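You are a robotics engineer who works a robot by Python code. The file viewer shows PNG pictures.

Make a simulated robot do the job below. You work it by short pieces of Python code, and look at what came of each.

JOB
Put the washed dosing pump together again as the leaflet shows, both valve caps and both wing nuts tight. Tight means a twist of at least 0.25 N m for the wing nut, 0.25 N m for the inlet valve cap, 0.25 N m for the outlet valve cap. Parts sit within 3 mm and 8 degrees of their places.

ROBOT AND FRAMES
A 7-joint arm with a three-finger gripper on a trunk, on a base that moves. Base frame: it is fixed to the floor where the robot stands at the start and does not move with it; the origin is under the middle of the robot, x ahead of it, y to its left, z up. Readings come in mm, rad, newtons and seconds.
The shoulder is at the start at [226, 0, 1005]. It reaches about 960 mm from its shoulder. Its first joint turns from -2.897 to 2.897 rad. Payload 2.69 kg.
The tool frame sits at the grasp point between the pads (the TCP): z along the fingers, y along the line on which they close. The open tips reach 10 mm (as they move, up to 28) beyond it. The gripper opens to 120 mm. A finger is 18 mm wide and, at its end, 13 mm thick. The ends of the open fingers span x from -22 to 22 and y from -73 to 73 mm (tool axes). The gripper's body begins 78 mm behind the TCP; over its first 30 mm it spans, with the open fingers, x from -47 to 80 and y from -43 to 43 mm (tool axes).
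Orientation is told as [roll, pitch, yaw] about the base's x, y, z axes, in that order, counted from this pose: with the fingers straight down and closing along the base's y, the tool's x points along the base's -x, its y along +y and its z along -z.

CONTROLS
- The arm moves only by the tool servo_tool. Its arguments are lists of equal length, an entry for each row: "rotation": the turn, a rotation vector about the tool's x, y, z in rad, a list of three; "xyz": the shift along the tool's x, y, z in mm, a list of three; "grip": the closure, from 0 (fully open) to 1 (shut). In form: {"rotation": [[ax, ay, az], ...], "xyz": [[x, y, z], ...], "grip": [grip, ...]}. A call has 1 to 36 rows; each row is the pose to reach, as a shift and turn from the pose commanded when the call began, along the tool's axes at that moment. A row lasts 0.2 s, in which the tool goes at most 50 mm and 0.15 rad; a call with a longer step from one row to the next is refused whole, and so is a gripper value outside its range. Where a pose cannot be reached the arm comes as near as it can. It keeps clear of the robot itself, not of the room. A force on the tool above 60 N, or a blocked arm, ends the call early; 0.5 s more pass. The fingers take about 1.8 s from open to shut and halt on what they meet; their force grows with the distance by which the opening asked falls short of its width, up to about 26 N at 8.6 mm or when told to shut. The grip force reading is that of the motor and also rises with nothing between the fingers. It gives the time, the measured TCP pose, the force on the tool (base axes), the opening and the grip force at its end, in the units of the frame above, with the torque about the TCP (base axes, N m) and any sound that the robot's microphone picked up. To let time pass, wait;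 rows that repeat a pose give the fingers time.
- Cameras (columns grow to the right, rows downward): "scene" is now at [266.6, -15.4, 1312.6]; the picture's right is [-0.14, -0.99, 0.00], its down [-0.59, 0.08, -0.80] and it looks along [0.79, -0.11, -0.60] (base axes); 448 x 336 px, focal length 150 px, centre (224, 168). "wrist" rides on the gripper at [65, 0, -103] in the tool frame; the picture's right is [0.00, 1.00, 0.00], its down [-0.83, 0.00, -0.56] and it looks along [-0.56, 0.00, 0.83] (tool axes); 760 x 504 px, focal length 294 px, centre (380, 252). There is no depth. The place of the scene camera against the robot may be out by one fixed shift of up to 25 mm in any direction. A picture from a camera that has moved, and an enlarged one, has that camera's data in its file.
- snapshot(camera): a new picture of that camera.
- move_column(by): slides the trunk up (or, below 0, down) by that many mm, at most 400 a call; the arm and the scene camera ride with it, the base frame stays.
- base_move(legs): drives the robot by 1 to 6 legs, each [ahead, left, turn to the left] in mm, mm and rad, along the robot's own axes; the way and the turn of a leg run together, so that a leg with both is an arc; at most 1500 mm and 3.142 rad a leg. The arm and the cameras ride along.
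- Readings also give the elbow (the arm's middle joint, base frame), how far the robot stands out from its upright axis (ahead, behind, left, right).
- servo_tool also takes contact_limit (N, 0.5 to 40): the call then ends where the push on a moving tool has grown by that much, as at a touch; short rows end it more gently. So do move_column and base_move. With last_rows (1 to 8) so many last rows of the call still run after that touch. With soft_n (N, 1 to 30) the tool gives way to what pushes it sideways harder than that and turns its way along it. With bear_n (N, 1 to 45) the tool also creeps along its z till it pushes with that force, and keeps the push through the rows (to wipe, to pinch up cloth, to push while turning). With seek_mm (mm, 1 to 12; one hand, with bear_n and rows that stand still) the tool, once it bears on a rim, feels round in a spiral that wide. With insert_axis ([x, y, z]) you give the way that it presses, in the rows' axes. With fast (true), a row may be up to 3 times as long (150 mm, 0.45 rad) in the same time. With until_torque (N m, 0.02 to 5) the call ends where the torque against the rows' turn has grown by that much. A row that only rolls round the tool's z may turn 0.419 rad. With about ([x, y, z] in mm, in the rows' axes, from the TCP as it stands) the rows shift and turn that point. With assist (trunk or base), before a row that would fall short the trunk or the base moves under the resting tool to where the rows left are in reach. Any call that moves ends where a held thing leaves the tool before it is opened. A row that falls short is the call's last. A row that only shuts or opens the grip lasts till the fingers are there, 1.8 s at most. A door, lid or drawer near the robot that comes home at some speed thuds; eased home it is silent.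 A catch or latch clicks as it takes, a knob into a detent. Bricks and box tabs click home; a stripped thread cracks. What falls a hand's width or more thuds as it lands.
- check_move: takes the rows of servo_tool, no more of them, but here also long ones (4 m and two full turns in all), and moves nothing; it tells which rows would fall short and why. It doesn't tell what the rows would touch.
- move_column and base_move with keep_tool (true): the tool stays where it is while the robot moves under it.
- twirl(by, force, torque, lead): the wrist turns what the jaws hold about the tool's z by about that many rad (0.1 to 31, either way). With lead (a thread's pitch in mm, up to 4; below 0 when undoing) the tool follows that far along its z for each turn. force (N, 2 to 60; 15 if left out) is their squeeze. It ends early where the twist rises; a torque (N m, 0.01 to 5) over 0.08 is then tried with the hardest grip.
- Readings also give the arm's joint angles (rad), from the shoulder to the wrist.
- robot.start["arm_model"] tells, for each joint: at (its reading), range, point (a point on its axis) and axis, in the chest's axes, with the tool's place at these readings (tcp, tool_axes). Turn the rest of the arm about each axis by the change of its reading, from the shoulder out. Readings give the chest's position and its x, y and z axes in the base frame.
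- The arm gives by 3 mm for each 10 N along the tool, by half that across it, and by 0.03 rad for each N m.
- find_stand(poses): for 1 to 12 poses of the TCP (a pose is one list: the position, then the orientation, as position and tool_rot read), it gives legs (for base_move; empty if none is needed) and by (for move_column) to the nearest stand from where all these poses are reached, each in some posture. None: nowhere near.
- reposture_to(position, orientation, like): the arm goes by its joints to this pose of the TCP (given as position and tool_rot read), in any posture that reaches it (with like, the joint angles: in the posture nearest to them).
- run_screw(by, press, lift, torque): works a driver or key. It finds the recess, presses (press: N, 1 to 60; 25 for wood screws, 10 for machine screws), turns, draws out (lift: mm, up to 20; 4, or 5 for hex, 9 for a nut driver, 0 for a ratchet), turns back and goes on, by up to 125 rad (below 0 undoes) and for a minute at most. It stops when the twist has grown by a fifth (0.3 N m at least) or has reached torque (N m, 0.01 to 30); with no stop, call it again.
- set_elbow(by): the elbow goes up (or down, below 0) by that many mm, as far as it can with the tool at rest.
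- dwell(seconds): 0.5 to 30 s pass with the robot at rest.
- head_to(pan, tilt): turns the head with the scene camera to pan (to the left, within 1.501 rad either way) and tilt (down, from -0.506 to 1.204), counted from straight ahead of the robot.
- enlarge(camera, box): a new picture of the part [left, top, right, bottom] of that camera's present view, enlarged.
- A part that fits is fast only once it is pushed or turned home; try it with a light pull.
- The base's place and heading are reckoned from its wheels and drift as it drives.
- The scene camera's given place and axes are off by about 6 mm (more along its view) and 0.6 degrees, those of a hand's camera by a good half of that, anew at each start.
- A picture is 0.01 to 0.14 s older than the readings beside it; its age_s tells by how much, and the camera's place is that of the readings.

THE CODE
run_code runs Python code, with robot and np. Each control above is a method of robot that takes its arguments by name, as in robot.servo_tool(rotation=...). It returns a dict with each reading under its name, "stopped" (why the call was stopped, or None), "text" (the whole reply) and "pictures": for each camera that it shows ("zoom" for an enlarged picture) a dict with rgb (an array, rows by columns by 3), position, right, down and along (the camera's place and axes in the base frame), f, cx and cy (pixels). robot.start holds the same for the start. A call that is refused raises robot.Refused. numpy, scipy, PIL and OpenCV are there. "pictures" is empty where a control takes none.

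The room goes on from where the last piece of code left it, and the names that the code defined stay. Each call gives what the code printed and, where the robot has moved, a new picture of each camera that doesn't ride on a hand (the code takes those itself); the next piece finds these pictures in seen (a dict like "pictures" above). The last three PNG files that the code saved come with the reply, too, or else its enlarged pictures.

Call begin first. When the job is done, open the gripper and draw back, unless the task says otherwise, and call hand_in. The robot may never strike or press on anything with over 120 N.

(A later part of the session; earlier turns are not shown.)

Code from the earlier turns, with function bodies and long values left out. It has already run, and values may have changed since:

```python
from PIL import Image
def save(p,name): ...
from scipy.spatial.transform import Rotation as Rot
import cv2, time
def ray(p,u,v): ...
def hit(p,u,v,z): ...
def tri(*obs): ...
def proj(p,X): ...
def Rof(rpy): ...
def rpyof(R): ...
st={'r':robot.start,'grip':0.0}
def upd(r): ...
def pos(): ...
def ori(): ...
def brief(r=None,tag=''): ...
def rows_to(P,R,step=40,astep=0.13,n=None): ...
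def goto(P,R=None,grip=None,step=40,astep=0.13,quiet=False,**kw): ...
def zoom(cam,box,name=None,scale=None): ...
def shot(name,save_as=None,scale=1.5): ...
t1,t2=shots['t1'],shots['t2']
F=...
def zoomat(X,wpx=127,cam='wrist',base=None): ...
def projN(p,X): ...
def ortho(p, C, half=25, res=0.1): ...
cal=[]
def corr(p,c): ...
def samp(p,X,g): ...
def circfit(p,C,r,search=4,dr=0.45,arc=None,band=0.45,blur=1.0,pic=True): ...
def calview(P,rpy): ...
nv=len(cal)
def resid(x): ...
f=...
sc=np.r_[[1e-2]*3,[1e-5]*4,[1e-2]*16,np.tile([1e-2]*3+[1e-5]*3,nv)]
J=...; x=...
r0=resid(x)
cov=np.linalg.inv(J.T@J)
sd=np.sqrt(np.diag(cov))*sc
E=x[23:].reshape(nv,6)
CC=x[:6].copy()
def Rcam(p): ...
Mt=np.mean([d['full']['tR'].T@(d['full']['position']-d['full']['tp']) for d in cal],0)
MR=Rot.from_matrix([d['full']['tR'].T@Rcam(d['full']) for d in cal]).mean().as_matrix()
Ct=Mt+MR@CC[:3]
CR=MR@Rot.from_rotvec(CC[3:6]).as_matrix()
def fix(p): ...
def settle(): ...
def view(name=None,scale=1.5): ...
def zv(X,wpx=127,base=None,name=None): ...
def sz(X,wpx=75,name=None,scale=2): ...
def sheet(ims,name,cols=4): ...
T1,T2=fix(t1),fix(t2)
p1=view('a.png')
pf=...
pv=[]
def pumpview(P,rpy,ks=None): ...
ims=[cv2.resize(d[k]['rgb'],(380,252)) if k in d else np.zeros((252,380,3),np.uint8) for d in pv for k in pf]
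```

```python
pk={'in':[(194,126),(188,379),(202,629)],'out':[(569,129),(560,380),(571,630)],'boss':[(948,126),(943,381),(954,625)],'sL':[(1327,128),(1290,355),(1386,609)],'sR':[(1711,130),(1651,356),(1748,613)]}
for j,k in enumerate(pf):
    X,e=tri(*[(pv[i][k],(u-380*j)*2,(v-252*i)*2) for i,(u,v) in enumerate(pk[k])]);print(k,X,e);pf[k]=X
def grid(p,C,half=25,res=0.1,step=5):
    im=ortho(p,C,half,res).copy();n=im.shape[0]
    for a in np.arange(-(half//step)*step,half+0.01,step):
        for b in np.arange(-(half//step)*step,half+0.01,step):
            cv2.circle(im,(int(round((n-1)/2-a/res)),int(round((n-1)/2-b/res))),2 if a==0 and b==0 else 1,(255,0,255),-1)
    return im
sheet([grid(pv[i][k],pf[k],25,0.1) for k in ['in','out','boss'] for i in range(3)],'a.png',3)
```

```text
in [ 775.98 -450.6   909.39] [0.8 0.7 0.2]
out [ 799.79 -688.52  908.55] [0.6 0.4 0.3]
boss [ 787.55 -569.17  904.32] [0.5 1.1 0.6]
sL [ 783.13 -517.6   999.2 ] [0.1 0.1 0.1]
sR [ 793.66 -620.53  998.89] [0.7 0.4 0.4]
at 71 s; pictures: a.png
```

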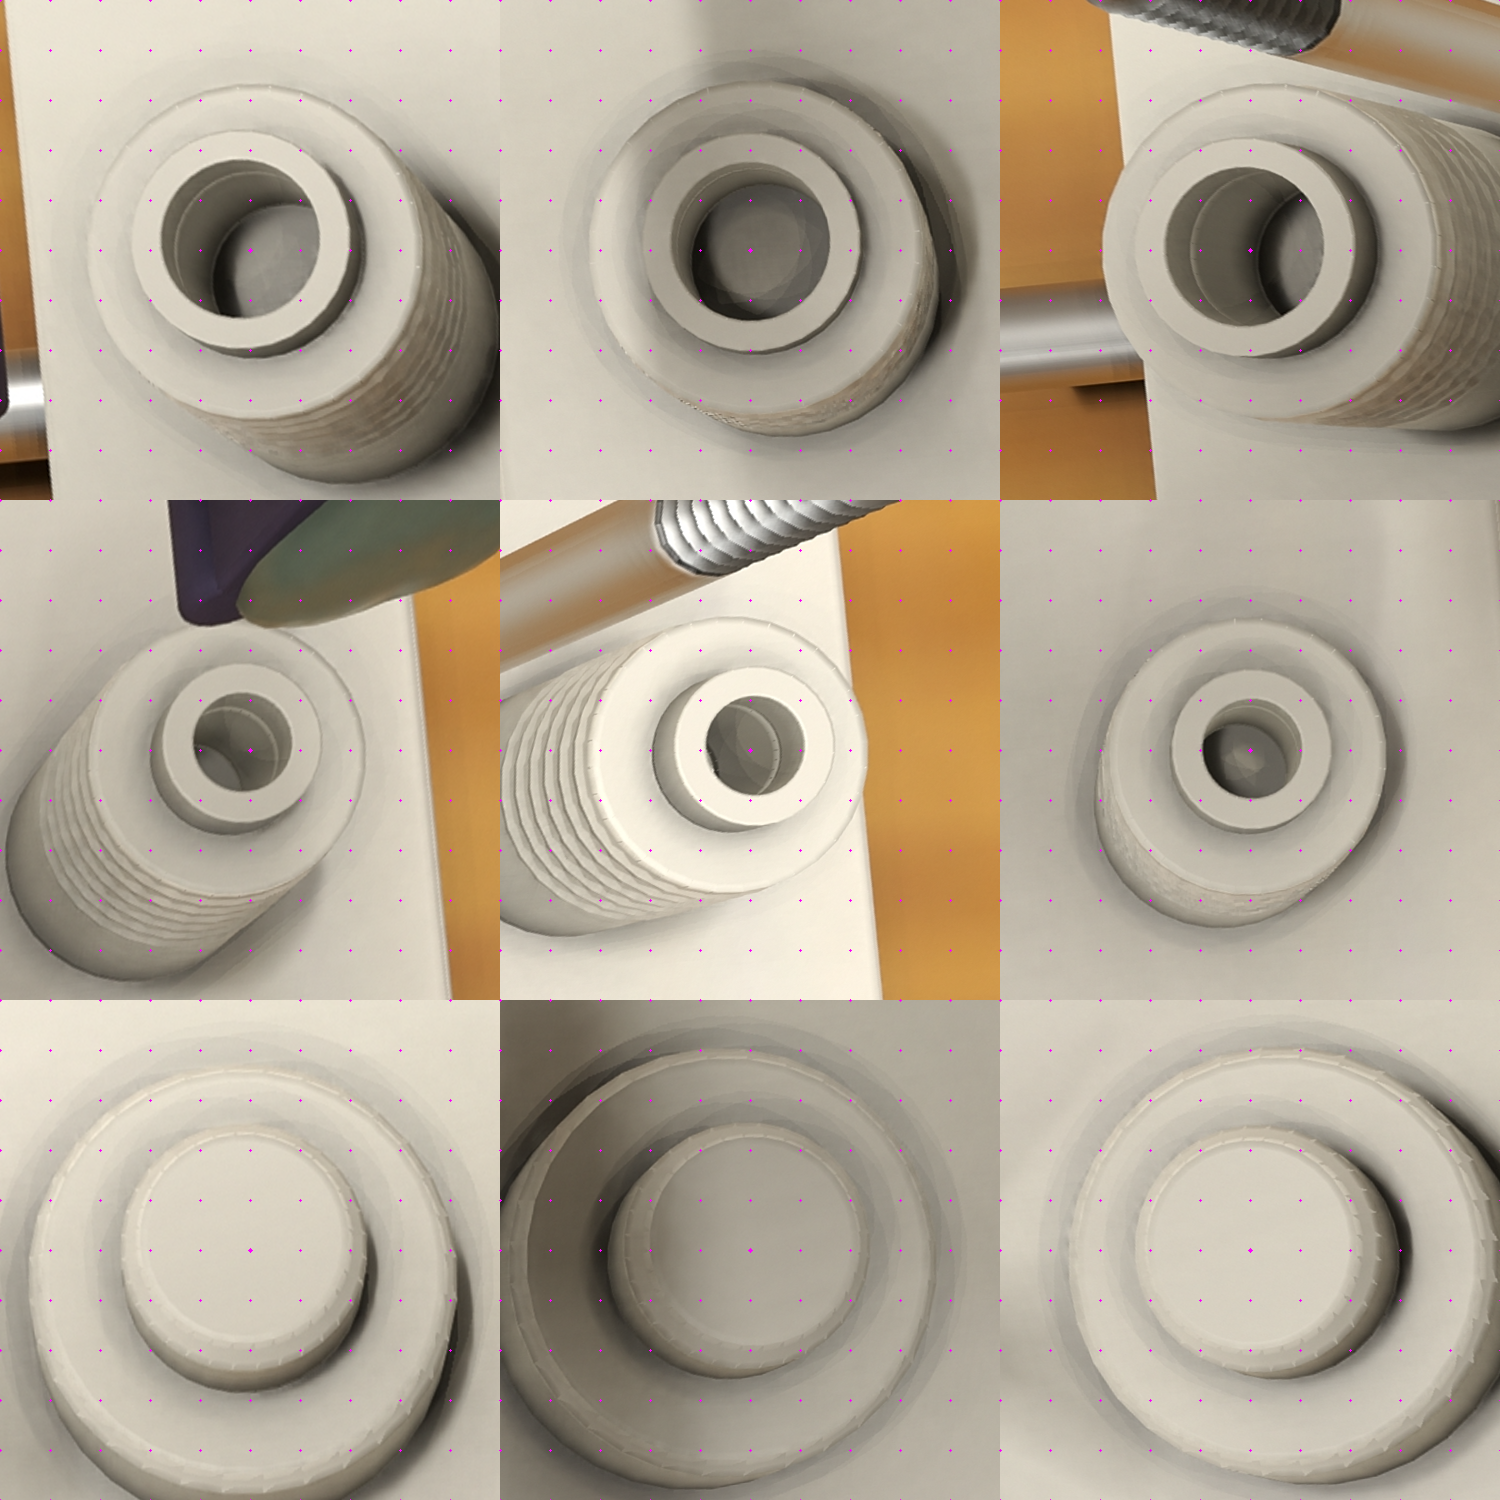

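```python
YAW=0.0995
def rel(d=(0,0,0),rv=(0,0,0),n=1,grip=None,quiet=False,hold=0,**kw):
    # shift d in base axes, turn rv in tool axes
    if grip is not None: st['grip']=grip
    dt=ori().T@np.array(d,float);rv=np.array(rv,float)
    fr=[(i+1)/n for i in range(n)]+[1]*hold
    r=upd(robot.servo_tool(rotation=[(rv*a).tolist() for a in fr],xyz=[(dt*a).tolist() for a in fr],grip=[st['grip']]*len(fr),**kw))
    if not quiet or r['stopped']: brief(r)
    return r
def grip(g,**kw): return rel(grip=float(g),**kw)
def gw(w): return float(np.clip(1-w/120.,0,1))
goto([720,-640,1040],[0,0,YAW],quiet=True)
goto([680,-450,1040],[0,0,YAW],quiet=True)
goto([680,-450,930],[0,0,YAW])
ims=[]
for g in (0.5,0.75,0.85,1.0):
    grip(g); ims.append(view()['rgb'])
sheet(ims,'a.png',2)
sz([680,-450,930],75,'b.png')
```

```text
t 74.4 pos [ 679.4 -450.9  929.1] rot [-0.001, 0.002, 0.099] F [0.8, 0.2, 0.3] T [-0.01, 0.0, 0.05] w 120.3 gf 0.1 
    joints allow a turn about the tool's z of: [4.538, -1.745]
 t 75.5 pos [ 679.5 -451.1  929.5] rot [-0.001, 0.002, 0.099] F [0.3, 1.0, 0.3] T [0.03, 0.02, 0.02] w 59.9 gf 0.0 
    mean force: [0.06, 0.31, -0.1] | joints allow a turn about the tool's z of: [4.538, -1.745]
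 t 76.3 pos [ 679.5 -451.1  929.5] rot [-0.001, 0.002, 0.099] F [0.0, -0.7, -0.7] T [0.03, 0.01, 0.01] w 30.1 gf 0.1 
    mean force: [-0.14, 0.05, -0.11] | joints allow a turn about the tool's z of: [4.538, -1.745]
 t 76.9 pos [ 679.5 -451.1  929.5] rot [-0.001, 0.002, 0.099] F [0.4, -0.6, 0.3] T [0.04, -0.01, 0.03] w 17.5 gf 0.1 
    mean force: [-0.3, -0.13, -0.25] | joints allow a turn about the tool's z of: [4.538, -1.745]
 t 77.7 pos [ 679.5 -451.1  929.5] rot [-0.001, 0.002, 0.099] F [-0.8, 0.6, -0.1] T [-0.03, 0.0, 0.0] w 0.0 gf 21.3 
    mean force: [-0.18, 0.08, -0.11] | joints allow a turn about the tool's z of: [4.538, -1.745]
at 78 s; pictures: scene, a.png, b.png
```

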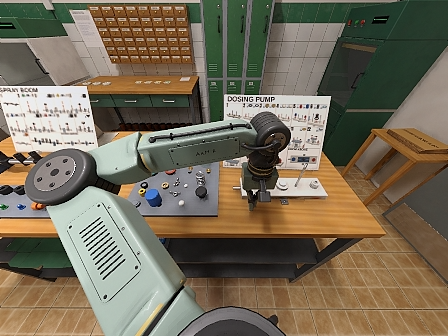

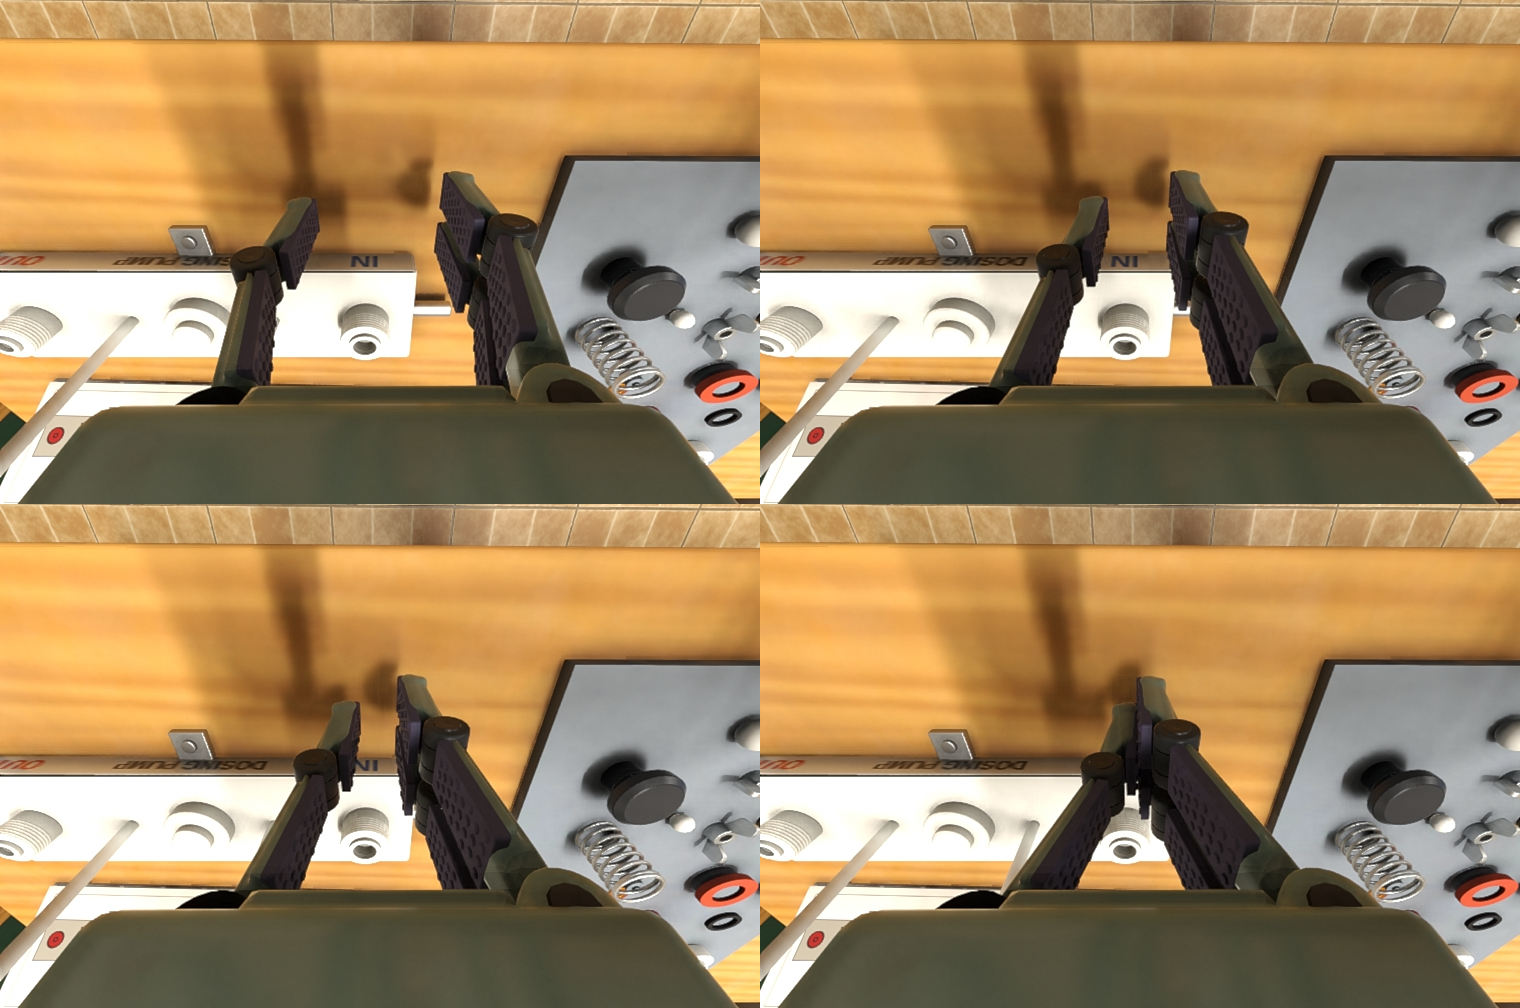

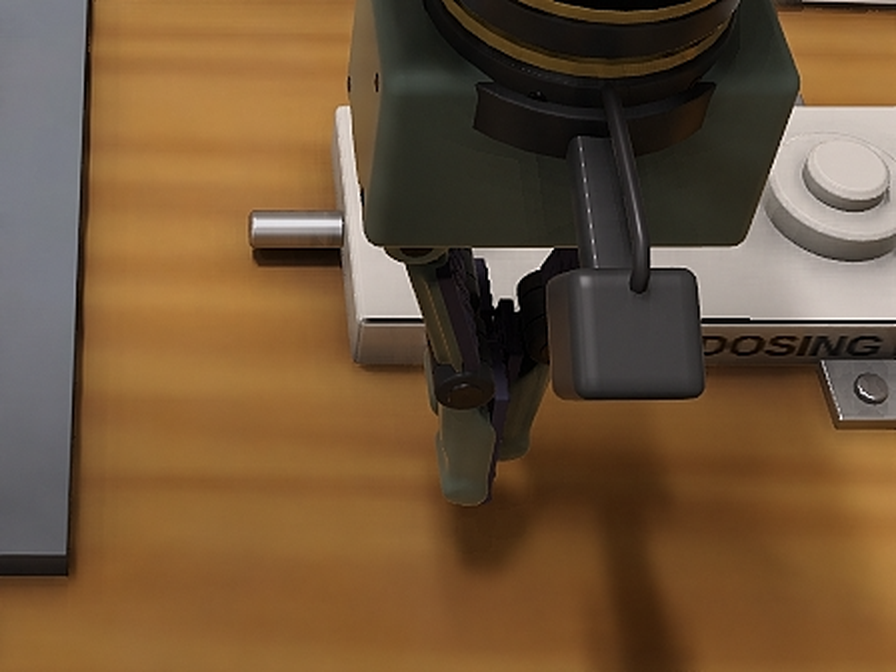

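```python
def touch(dz,lim=3,step=1.5,quiet=False,**kw):
    n=int(np.ceil(abs(dz)/step)); n=min(n,36)
    return rel([0,0,-dz],n=n,contact_limit=lim,quiet=quiet,**kw)
for w in (6,22,45,70):
    grip(gw(w),quiet=True)
    goto([680,-450,897],[0,0,YAW],quiet=True)
    touch(20,3,1.0); settle(); v=view(); print('  w',w,'z',v['TP'][2],pos()[2],st['r'].get('mean force'))
    if w==22: zv(pos()+[0,0,-26],127,name='a.png')
    rel([0,0,10],quiet=True)
print(st['r'].keys())
```

```text
t 81.9 pos [ 681.1 -450.   886.2] rot [-0.001, 0.0, 0.099] F [-0.1, 0.8, -0.3] T [0.0, -0.02, 0.03] w 6.0 gf 0.1 STOP:stopped in row 12: the force on the tool changed by as much as was asked; the commanded pose now lies on the row's line, as far along as the tool got
    joints allow a turn about the tool's z of: [4.363, -1.745] | stopped in row 12: the force on the tool changed by as much as was asked; the commanded pose now lies on the row's line, as far along as the tool got
  w 6 z 887.2142119821144 887.1 [0.0, 0.15, 0.22]
 t 87.1 pos [ 681.9 -448.9  889.5] rot [0.006, 0.001, 0.101] F [0.7, -0.2, -0.6] T [-0.03, -0.01, -0.05] w 22.2 gf 0.0 STOP:stopped in row 11: the force on the tool changed by as much as was asked; the commanded pose now lies on the row's line, as far along as the tool got
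    joints allow a turn about the tool's z of: [4.363, -1.745] | stopped in row 11: the force on the tool changed by as much as was asked; the commanded pose now lies on the row's line, as far along as the tool got
  w 22 z 889.2425517902095 889.5 [0.05, 0.05, 0.21]
 t 91.8 pos [ 680.8 -451.   888.1] rot [-0.001, 0.002, 0.1] F [0.3, -0.7, 0.7] T [0.0, 0.01, -0.01] w 44.9 gf 0.1 STOP:stopped in row 10: the force on the tool changed by as much as was asked; the commanded pose now lies on the row's line, as far along as the tool got
    joints allow a turn about the tool's z of: [4.363, -1.745] | stopped in row 10: the force on the tool changed by as much as was asked; the commanded pose now lies on the row's line, as far along as the tool got
  w 45 z 887.9557680561801 888.1 [0.09, -0.16, 0.17]
 t 97.5 pos [ 680.2 -450.6  886.4] rot [-0.001, 0.002, 0.1] F [-0.9, -0.8, 0.8] T [0.0, -0.01, 0.01] w 70.1 gf 0.0 STOP:stopped in row 14: the force on the tool changed by as much as was asked; the commanded pose now lies on the row's line, as far along as the tool got
    joints allow a turn about the tool's z of: [4.363, -1.745] | stopped in row 14: the force on the tool changed by as much as was asked; the commanded pose now lies on the row's line, as far along as the tool got
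  w 70 z 885.6904698813655 886.4 [-0.06, -0.35, 0.11]
dict_keys(['stopped', 'text', 'time', 'position', 'tool_rot', 'wrist_force', 'wrist_torque', 'gripper_width', 'gripper_force', 'joint angles', 'elbow', "joints allow a turn about the tool's z of", 'trunk travel left (down, up)', 'robot x, y, heading', 'stands out', 'chest position', 'chest axes', 'head pan, tilt', 'pictures'])
at 98 s; pictures: scene, a.png
```

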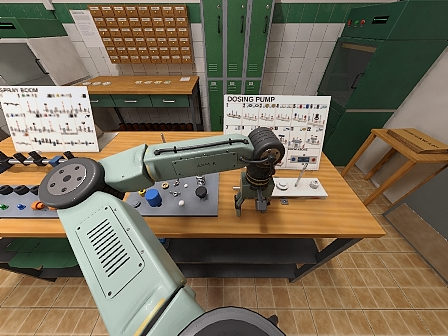

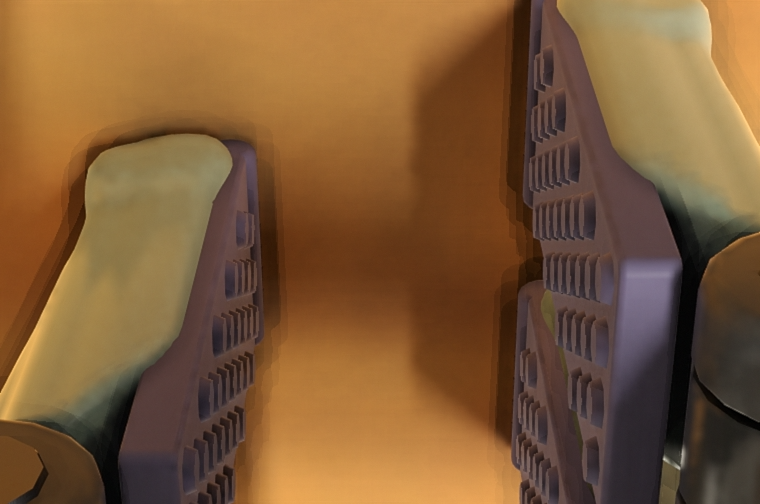

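```python
def tf(p):
    # picture with its camera in the tool frame
    q=dict(p);q['position']=Ct.copy();q['right'],q['down'],q['along']=CR.T;return q
def bear(F,n=5,quiet=False,**kw): return rel(n=n,bear_n=F,quiet=quiet,**kw)
for w in (22,45):
    grip(gw(w),quiet=True)
    goto([680,-450,891],[0,0,YAW],quiet=True)
    bear(3,10); settle(); v=view(); print('  w',w,'z',v['TP'][2],pos()[2],st['r']['text'].split('mean force')[1][:24])
    z=zv(pos()+[0,0,-26],150)
    q=tf(z); im=z['rgb'].copy();ww=st['r']['gripper_width']/2
    for X in [(9,-ww,27.5),(-9,-ww,27.5),(22,ww,27.5),(4,ww,27.5),(-4,ww,27.5),(-22,ww,27.5)]:
        u,v_=proj(q,X);cv2.circle(im,(int(u),int(v_)),3,(0,255,0),-1)
    Image.fromarray(im).resize((1520,1008)).save('a%d.png'%w)
    rel([0,0,10],quiet=True)
```

```text
t 102.2 pos [ 680.3 -451.3  888.3] rot [-0.001, -0.009, 0.099] F [0.3, 0.4, 3.9] T [0.04, 0.07, -0.01] w 22.0 gf 0.1 
    mean force: [0.52, 0.18, 2.19] | joints allow a turn about the tool's z of: [4.363, -1.745]
  w 22 z 888.5343947667773 888.3 : [0.25, 0.49, 2.57]
wri
 t 106.9 pos [ 680.6 -449.3  888.2] rot [-0.001, 0.001, 0.098] F [-0.1, 0.4, 2.2] T [0.01, 0.01, 0.03] w 44.6 gf 0.0 
    mean force: [0.02, 0.14, 2.09] | joints allow a turn about the tool's z of: [4.363, -1.745]
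  w 45 z 888.105968652264 888.2 : [0.15, 0.22, 3.23]
wri
at 108 s; pictures: scene, a22.png, a45.png
```

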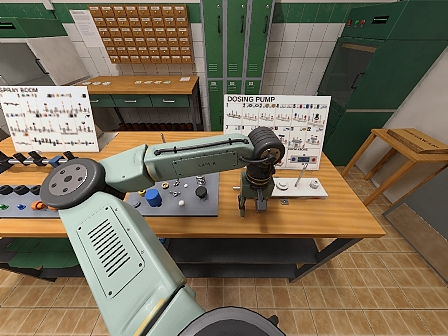

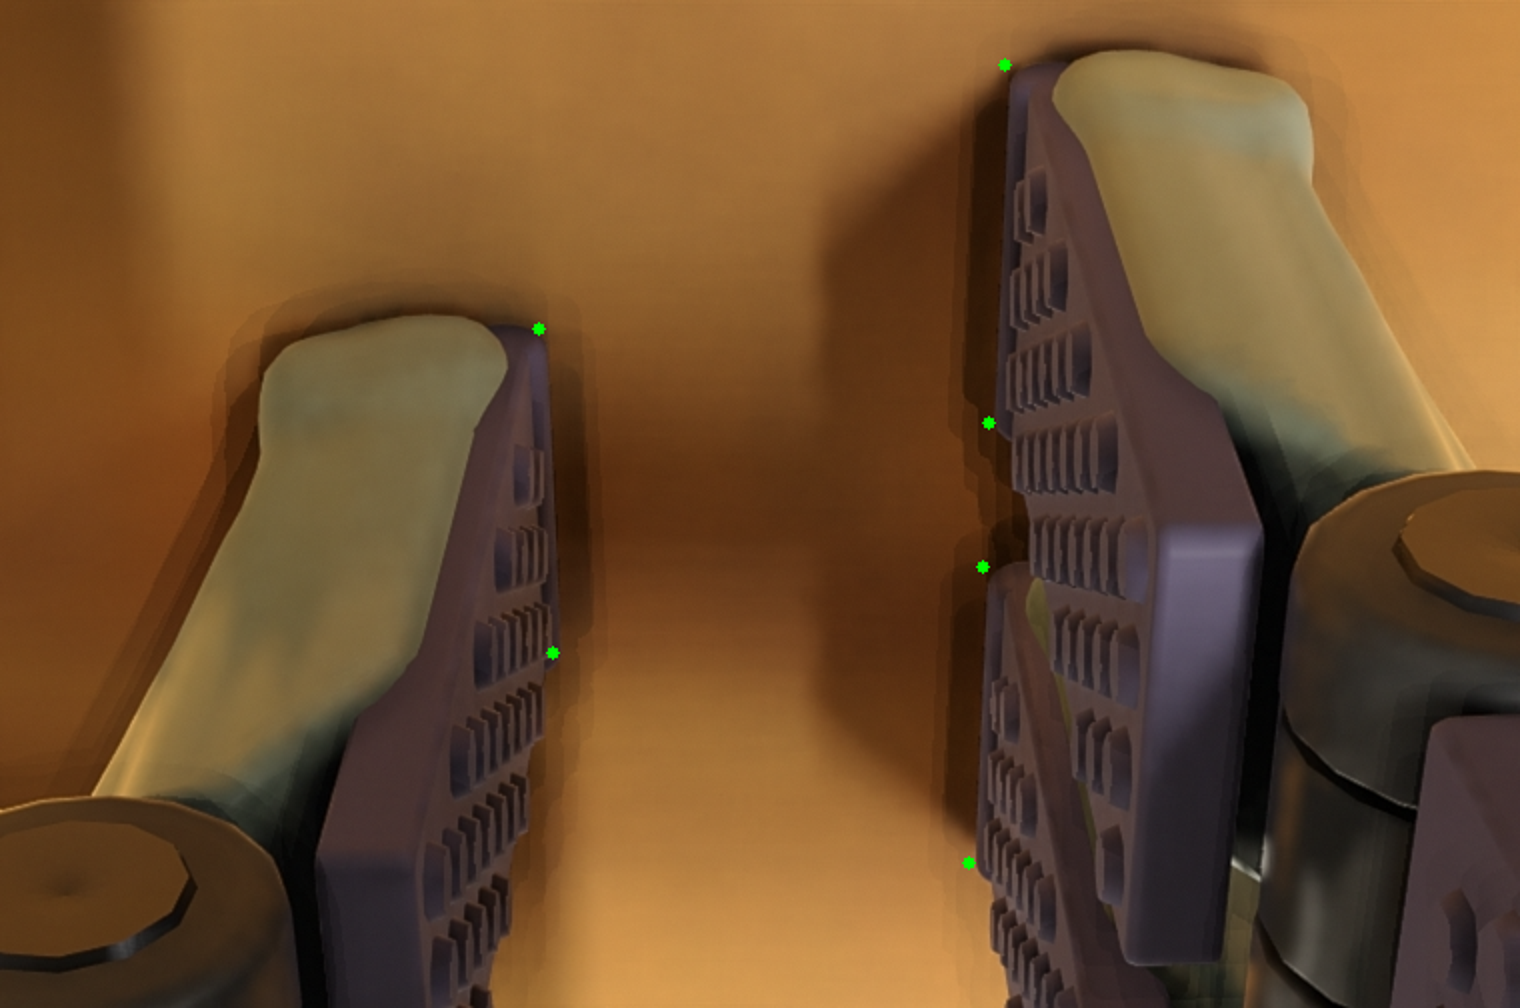

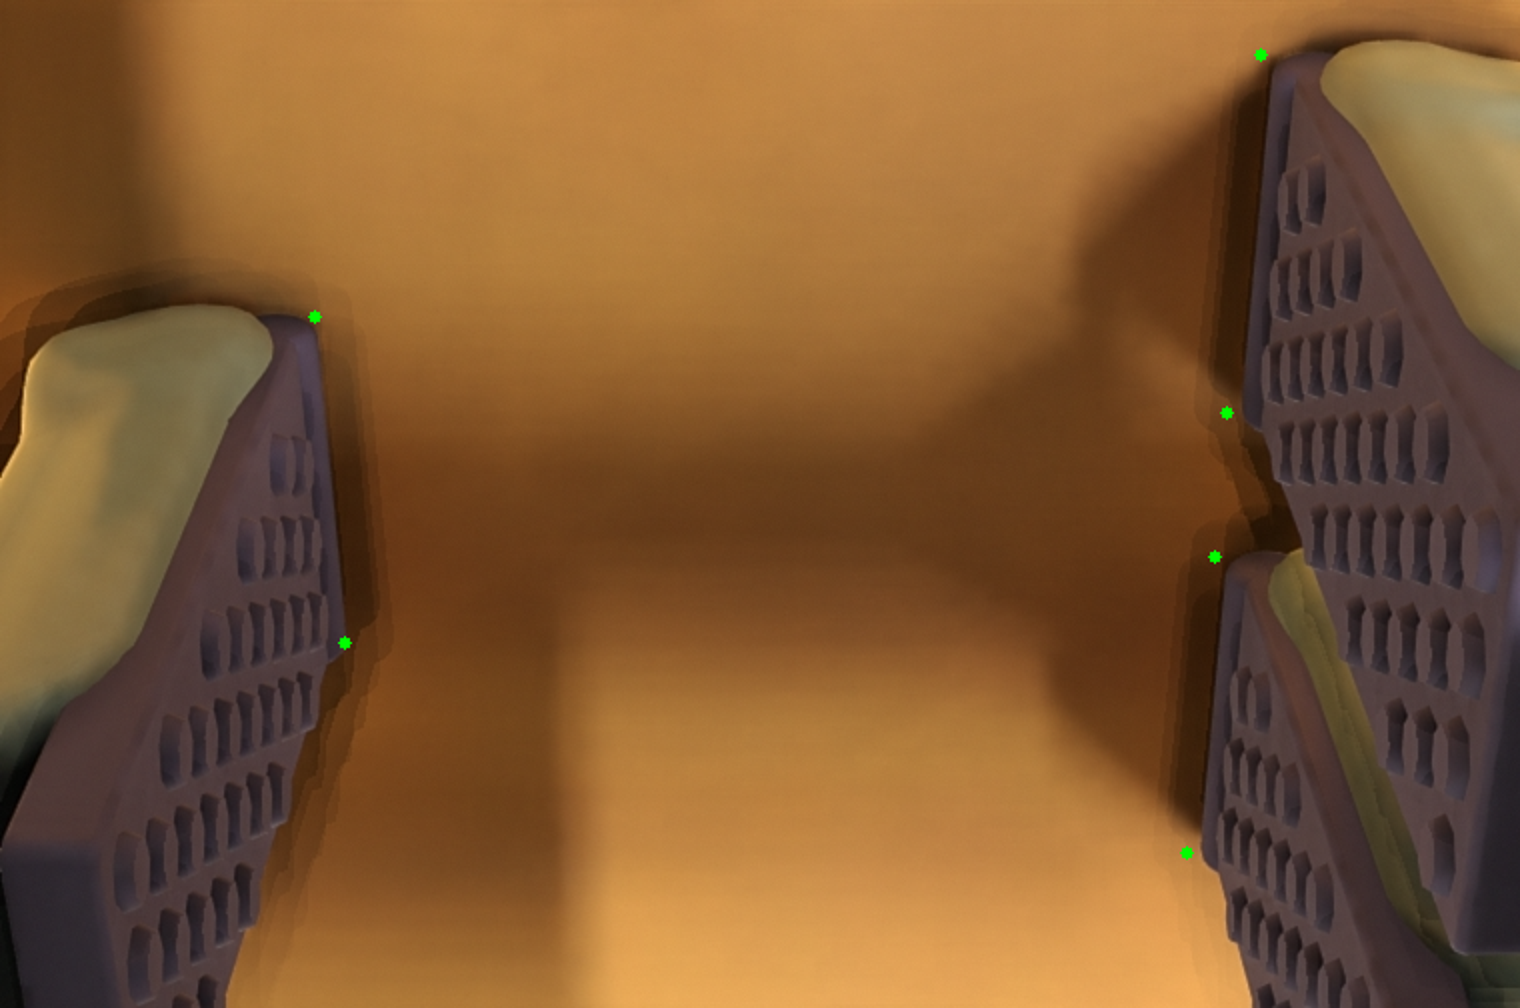

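```python
Ct=Ct+[0.3,-0.35,0]; TIP=28.0; TABLE=860.2; TRAY=872.2
T1,T2=fix(t1),fix(t2)
parts={}
for k,(a,b) in F.items(): parts[k]=tri((T1,a[0]/1.5,a[1]/1.5),(T2,b[0]/1.5,b[1]/1.5))[0]
for k,(u,v,z) in {'ballL':(551,141,881),'blue':(748,176,922),'knob':(432,221,900),'nut1':(607,221,884),'yellow':(817,229,892),'oL':(721,456,875),'piston':(709,522,888)}.items(): parts[k]=hit(T1,u/1.5,v/1.5,z)
for k,(u,v,z) in {'oS':(915,19,884),'teal':(855,196,884)}.items(): parts[k]=hit(T2,u/1.5,v/1.5,z)
for k in parts: print(k,parts[k])
grip(gw(120),quiet=True)
goto([680,-450,1040],[0,0,YAW],quiet=True)
tv=[]
def trayview(P,rpy,ks=None):
    if P is not None: goto(P,rpy,quiet=True);settle()
    b=view();d={'full':b}
    for k,X in parts.items():
        if ks and k not in ks: continue
        u,v=proj(b,X)
        if 20<u<740 and 10<v<380: d[k]=zv(X,base=b)
    tv.append(d);return d
trayview([720,-260,1020],[0,0,YAW])
trayview([700,-110,1020],[0,0,YAW])
trayview([800,-70,1020],[0,0,YAW])
trayview([880,-110,1020],[0,0,YAW])
trayview([880,-220,1020],[0,0,YAW])
ks=['oS','oL','seatS','ballL','ballS','yellow','teal']
sheet([grid(d[k],parts[k],30,0.2) if k in d else np.zeros((300,300,3),np.uint8) for d in tv for k in ks],'a.png',len(ks))
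brief()
```

```text
redring [ 829.04 -118.02  884.11]
washF [ 861.41 -194.98  870.61]
washP [ 845.72 -277.92  879.98]
ballS [ 757.91 -205.45  878.4 ]
seatS [ 750.96 -125.35  879.18]
nut2 [ 766.28 -165.39  880.04]
plateC [ 984.04 -195.39  882.95]
plateL [ 978.65 -144.05  883.38]
redtip [ 906.48 -144.16  934.03]
barrel [ 900.46 -253.26  953.21]
spring [ 782.28 -259.78  915.3 ]
ballL [ 678.15 -212.92  881.  ]
blue [ 679.31 -119.36  922.  ]
knob [ 720.78 -273.36  900.  ]
nut1 [ 715.26 -177.65  884.  ]
yellow [705.87 -59.85 892.  ]
oL [897.04 -53.66 875.  ]
piston [965.12 -48.36 888.  ]
oS [742.29 -46.67 884.  ]
teal [820.08 -39.05 884.  ]
 t 119.4 pos [ 878.6 -219.5 1021.3] rot [0.0, 0.002, 0.099] F [-0.1, -0.1, -0.3] T [0.01, 0.0, 0.03] w 119.8 gf 0.0 
    mean force: [0.0, 0.07, 0.03]
at 119 s; pictures: scene
```

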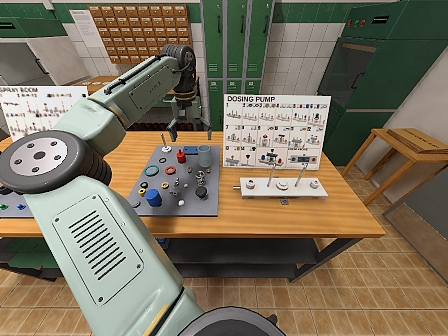

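View /workdir/runs/start0/a.png

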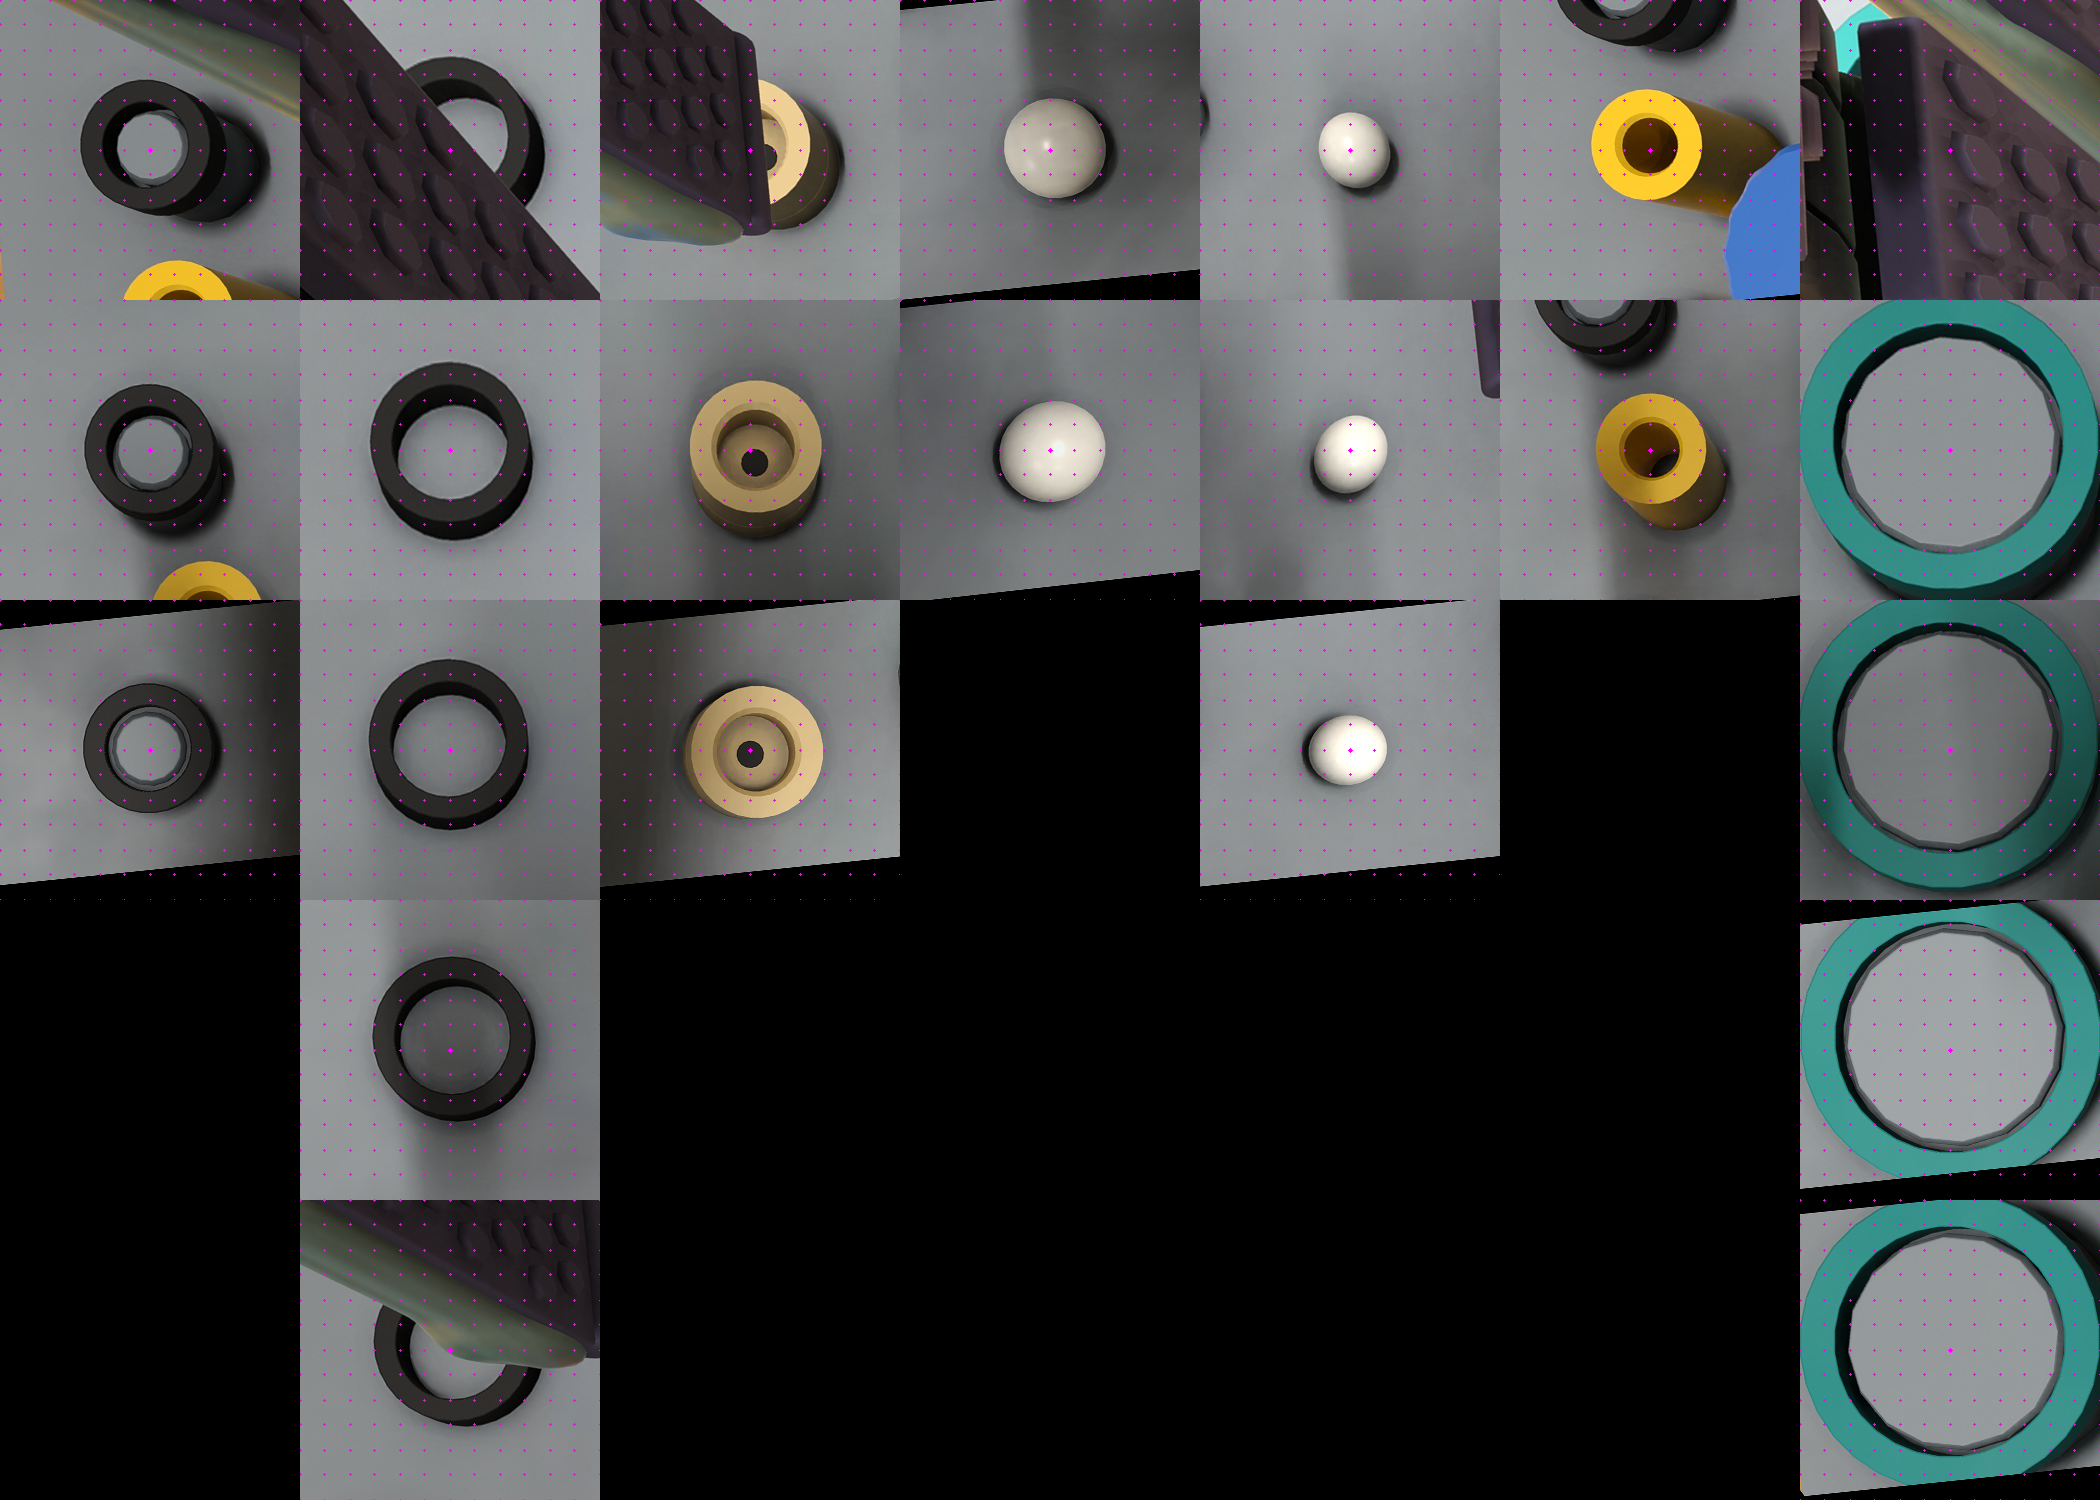

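```python
def multi(ps,C,r,search=3,dr=0.45,minq=0.5,verbose=True,**kw):
    C=np.array(C,float)
    for it in range(2):
        fs=[(p,)+circfit(p,C,r,search,dr,pic=False,**kw)[:3] for p in ps]
        fs=[f for f in fs if f[3]>minq]
        if len(fs)<2: return (fs[0][1],fs[0][2]) if fs else (C,r)
        C,e=tri(*[(f[0],*proj(f[0],f[1])) for f in fs]); r=np.mean([f[2] for f in fs])
    if verbose: print(C,'r',round(r,2),e,[round(f[3],2) for f in fs])
    return C,r
allv=lambda k:[d[k] for d in tv if k in d]+[fix(d[k]) for d in cal if k in d]
dims={}
for k,r in [('oS',13),('oL',15.8),('seatS',13.2),('yellow',11),('teal',30),('redring',22.2),('washF',10),('washP',10)]:
    print(k,end=' ');parts[k],dims[k]=multi(allv(k),parts[k]+([0,0,3] if k in('seatS','washF','washP','redring') else 0),r)
ks=['blue','redtip','spring','barrel','piston','knob','nut1','nut2']
sheet([cv2.resize(d[k]['rgb'],(380,252),interpolation=cv2.INTER_AREA) if k in d else np.zeros((252,380,3),np.uint8) for k in ks[:4] for d in tv ],'a.png',5)
sheet([cv2.resize(d[k]['rgb'],(380,252),interpolation=cv2.INTER_AREA) if k in d else np.zeros((252,380,3),np.uint8) for k in ks[4:] for d in tv ],'b.png',5)
```

```text
oS [742.72 -46.36 884.52] r 12.89 [0.4 0.4 0.2] [np.float64(0.92), np.float64(0.9), np.float64(0.83)]
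oL [899.28 -53.47 874.39] r 15.9 [0.  0.4 0.5] [np.float64(0.93), np.float64(0.91), np.float64(0.53)]
seatS [ 750.41 -126.1   882.84] r 12.99 [0.4 0.5 0.1 1.  0.3 1.1 0.6 0.6 1.  0.5 0.8 1.2 0.9 0.6 0.4 1.3 1.1 0.7 0.5 0.4 0.3] [np.float64(0.51), np.float64(1.0), np.float64(1.0), np.float64(1.0), np.float64(1.0), np.float64(1.0), np.float64(1.0), np.float64(1.0), np.float64(1.0), np.float64(1.0), np.float64(1.0), np.float64(1.0), np.float64(1.0), np.float64(1.0), np.float64(1.0), np.float64(1.0), np.float64(1.0), np.float64(1.0), np.float64(1.0), np.float64(1.0), np.float64(1.0)]
yellow [706.26 -60.22 892.96] r 10.99 [0.4 0.4] [np.float64(1.0), np.float64(0.97)]
teal [822.38 -38.82 883.97] r 30.02 [0.1 0.4 0.5 0.6] [np.float64(0.98), np.float64(0.98), np.float64(0.67), np.float64(0.77)]
redring [ 830.02 -118.52  887.03] r 21.94 [0.4 0.5 0.3 0.8 0.8 0.9 0.3 1.2 0.7 0.6 0.8 0.5 0.8 0.9 0.9 0.5 1.2 0.9 0.8 0.5 0.3 0.2] [np.float64(0.61), np.float64(0.96), np.float64(0.91), np.float64(1.0), np.float64(0.98), np.float64(0.95), np.float64(0.98), np.float64(0.98), np.float64(0.99), np.float64(0.98), np.float64(0.97), np.float64(0.69), np.float64(0.94), np.float64(0.98), np.float64(1.0), np.float64(0.94), np.float64(0.97), np.float64(0.75), np.float64(0.97), np.float64(0.95), np.float64(0.97), np.float64(0.97)]
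washF [ 861.04 -195.29  873.25] r 9.88 [0.4 0.6 0.3 0.6 0.8 0.9 0.2 1.2 0.6 0.7 0.8 0.7 1.1 0.2 1.  0.4 1.3 1.  0.9 0.3 0.3 0.1] [np.float64(0.93), np.float64(0.84), np.float64(0.94), np.float64(1.0), np.float64(1.0), np.float64(1.0), np.float64(0.95), np.float64(1.0), np.float64(1.0), np.float64(1.0), np.float64(0.84), np.float64(1.0), np.float64(1.0), np.float64(1.0), np.float64(1.0), np.float64(1.0), np.float64(0.82), np.float64(0.98), np.float64(1.0), np.float64(1.0), np.float64(1.0), np.float64(0.99)]
washP [ 845.6  -278.    882.73] r 9.97 [0.3 0.3 0.6 0.6 0.9 0.2 0.4 0.9 1.  1.1 0.1 1.1 0.7 0.2 1.2 0.9 0.9 0.3] [np.float64(0.97), np.float64(0.94), np.float64(1.0), np.float64(0.99), np.float64(0.95), np.float64(1.0), np.float64(0.93), np.float64(1.0), np.float64(1.0), np.float64(0.99), np.float64(0.92), np.float64(0.94), np.float64(0.9), np.float64(1.0), np.float64(0.93), np.float64(0.96), np.float64(0.99), np.float64(0.85)]
at 119 s; pictures: a.png, b.png
```

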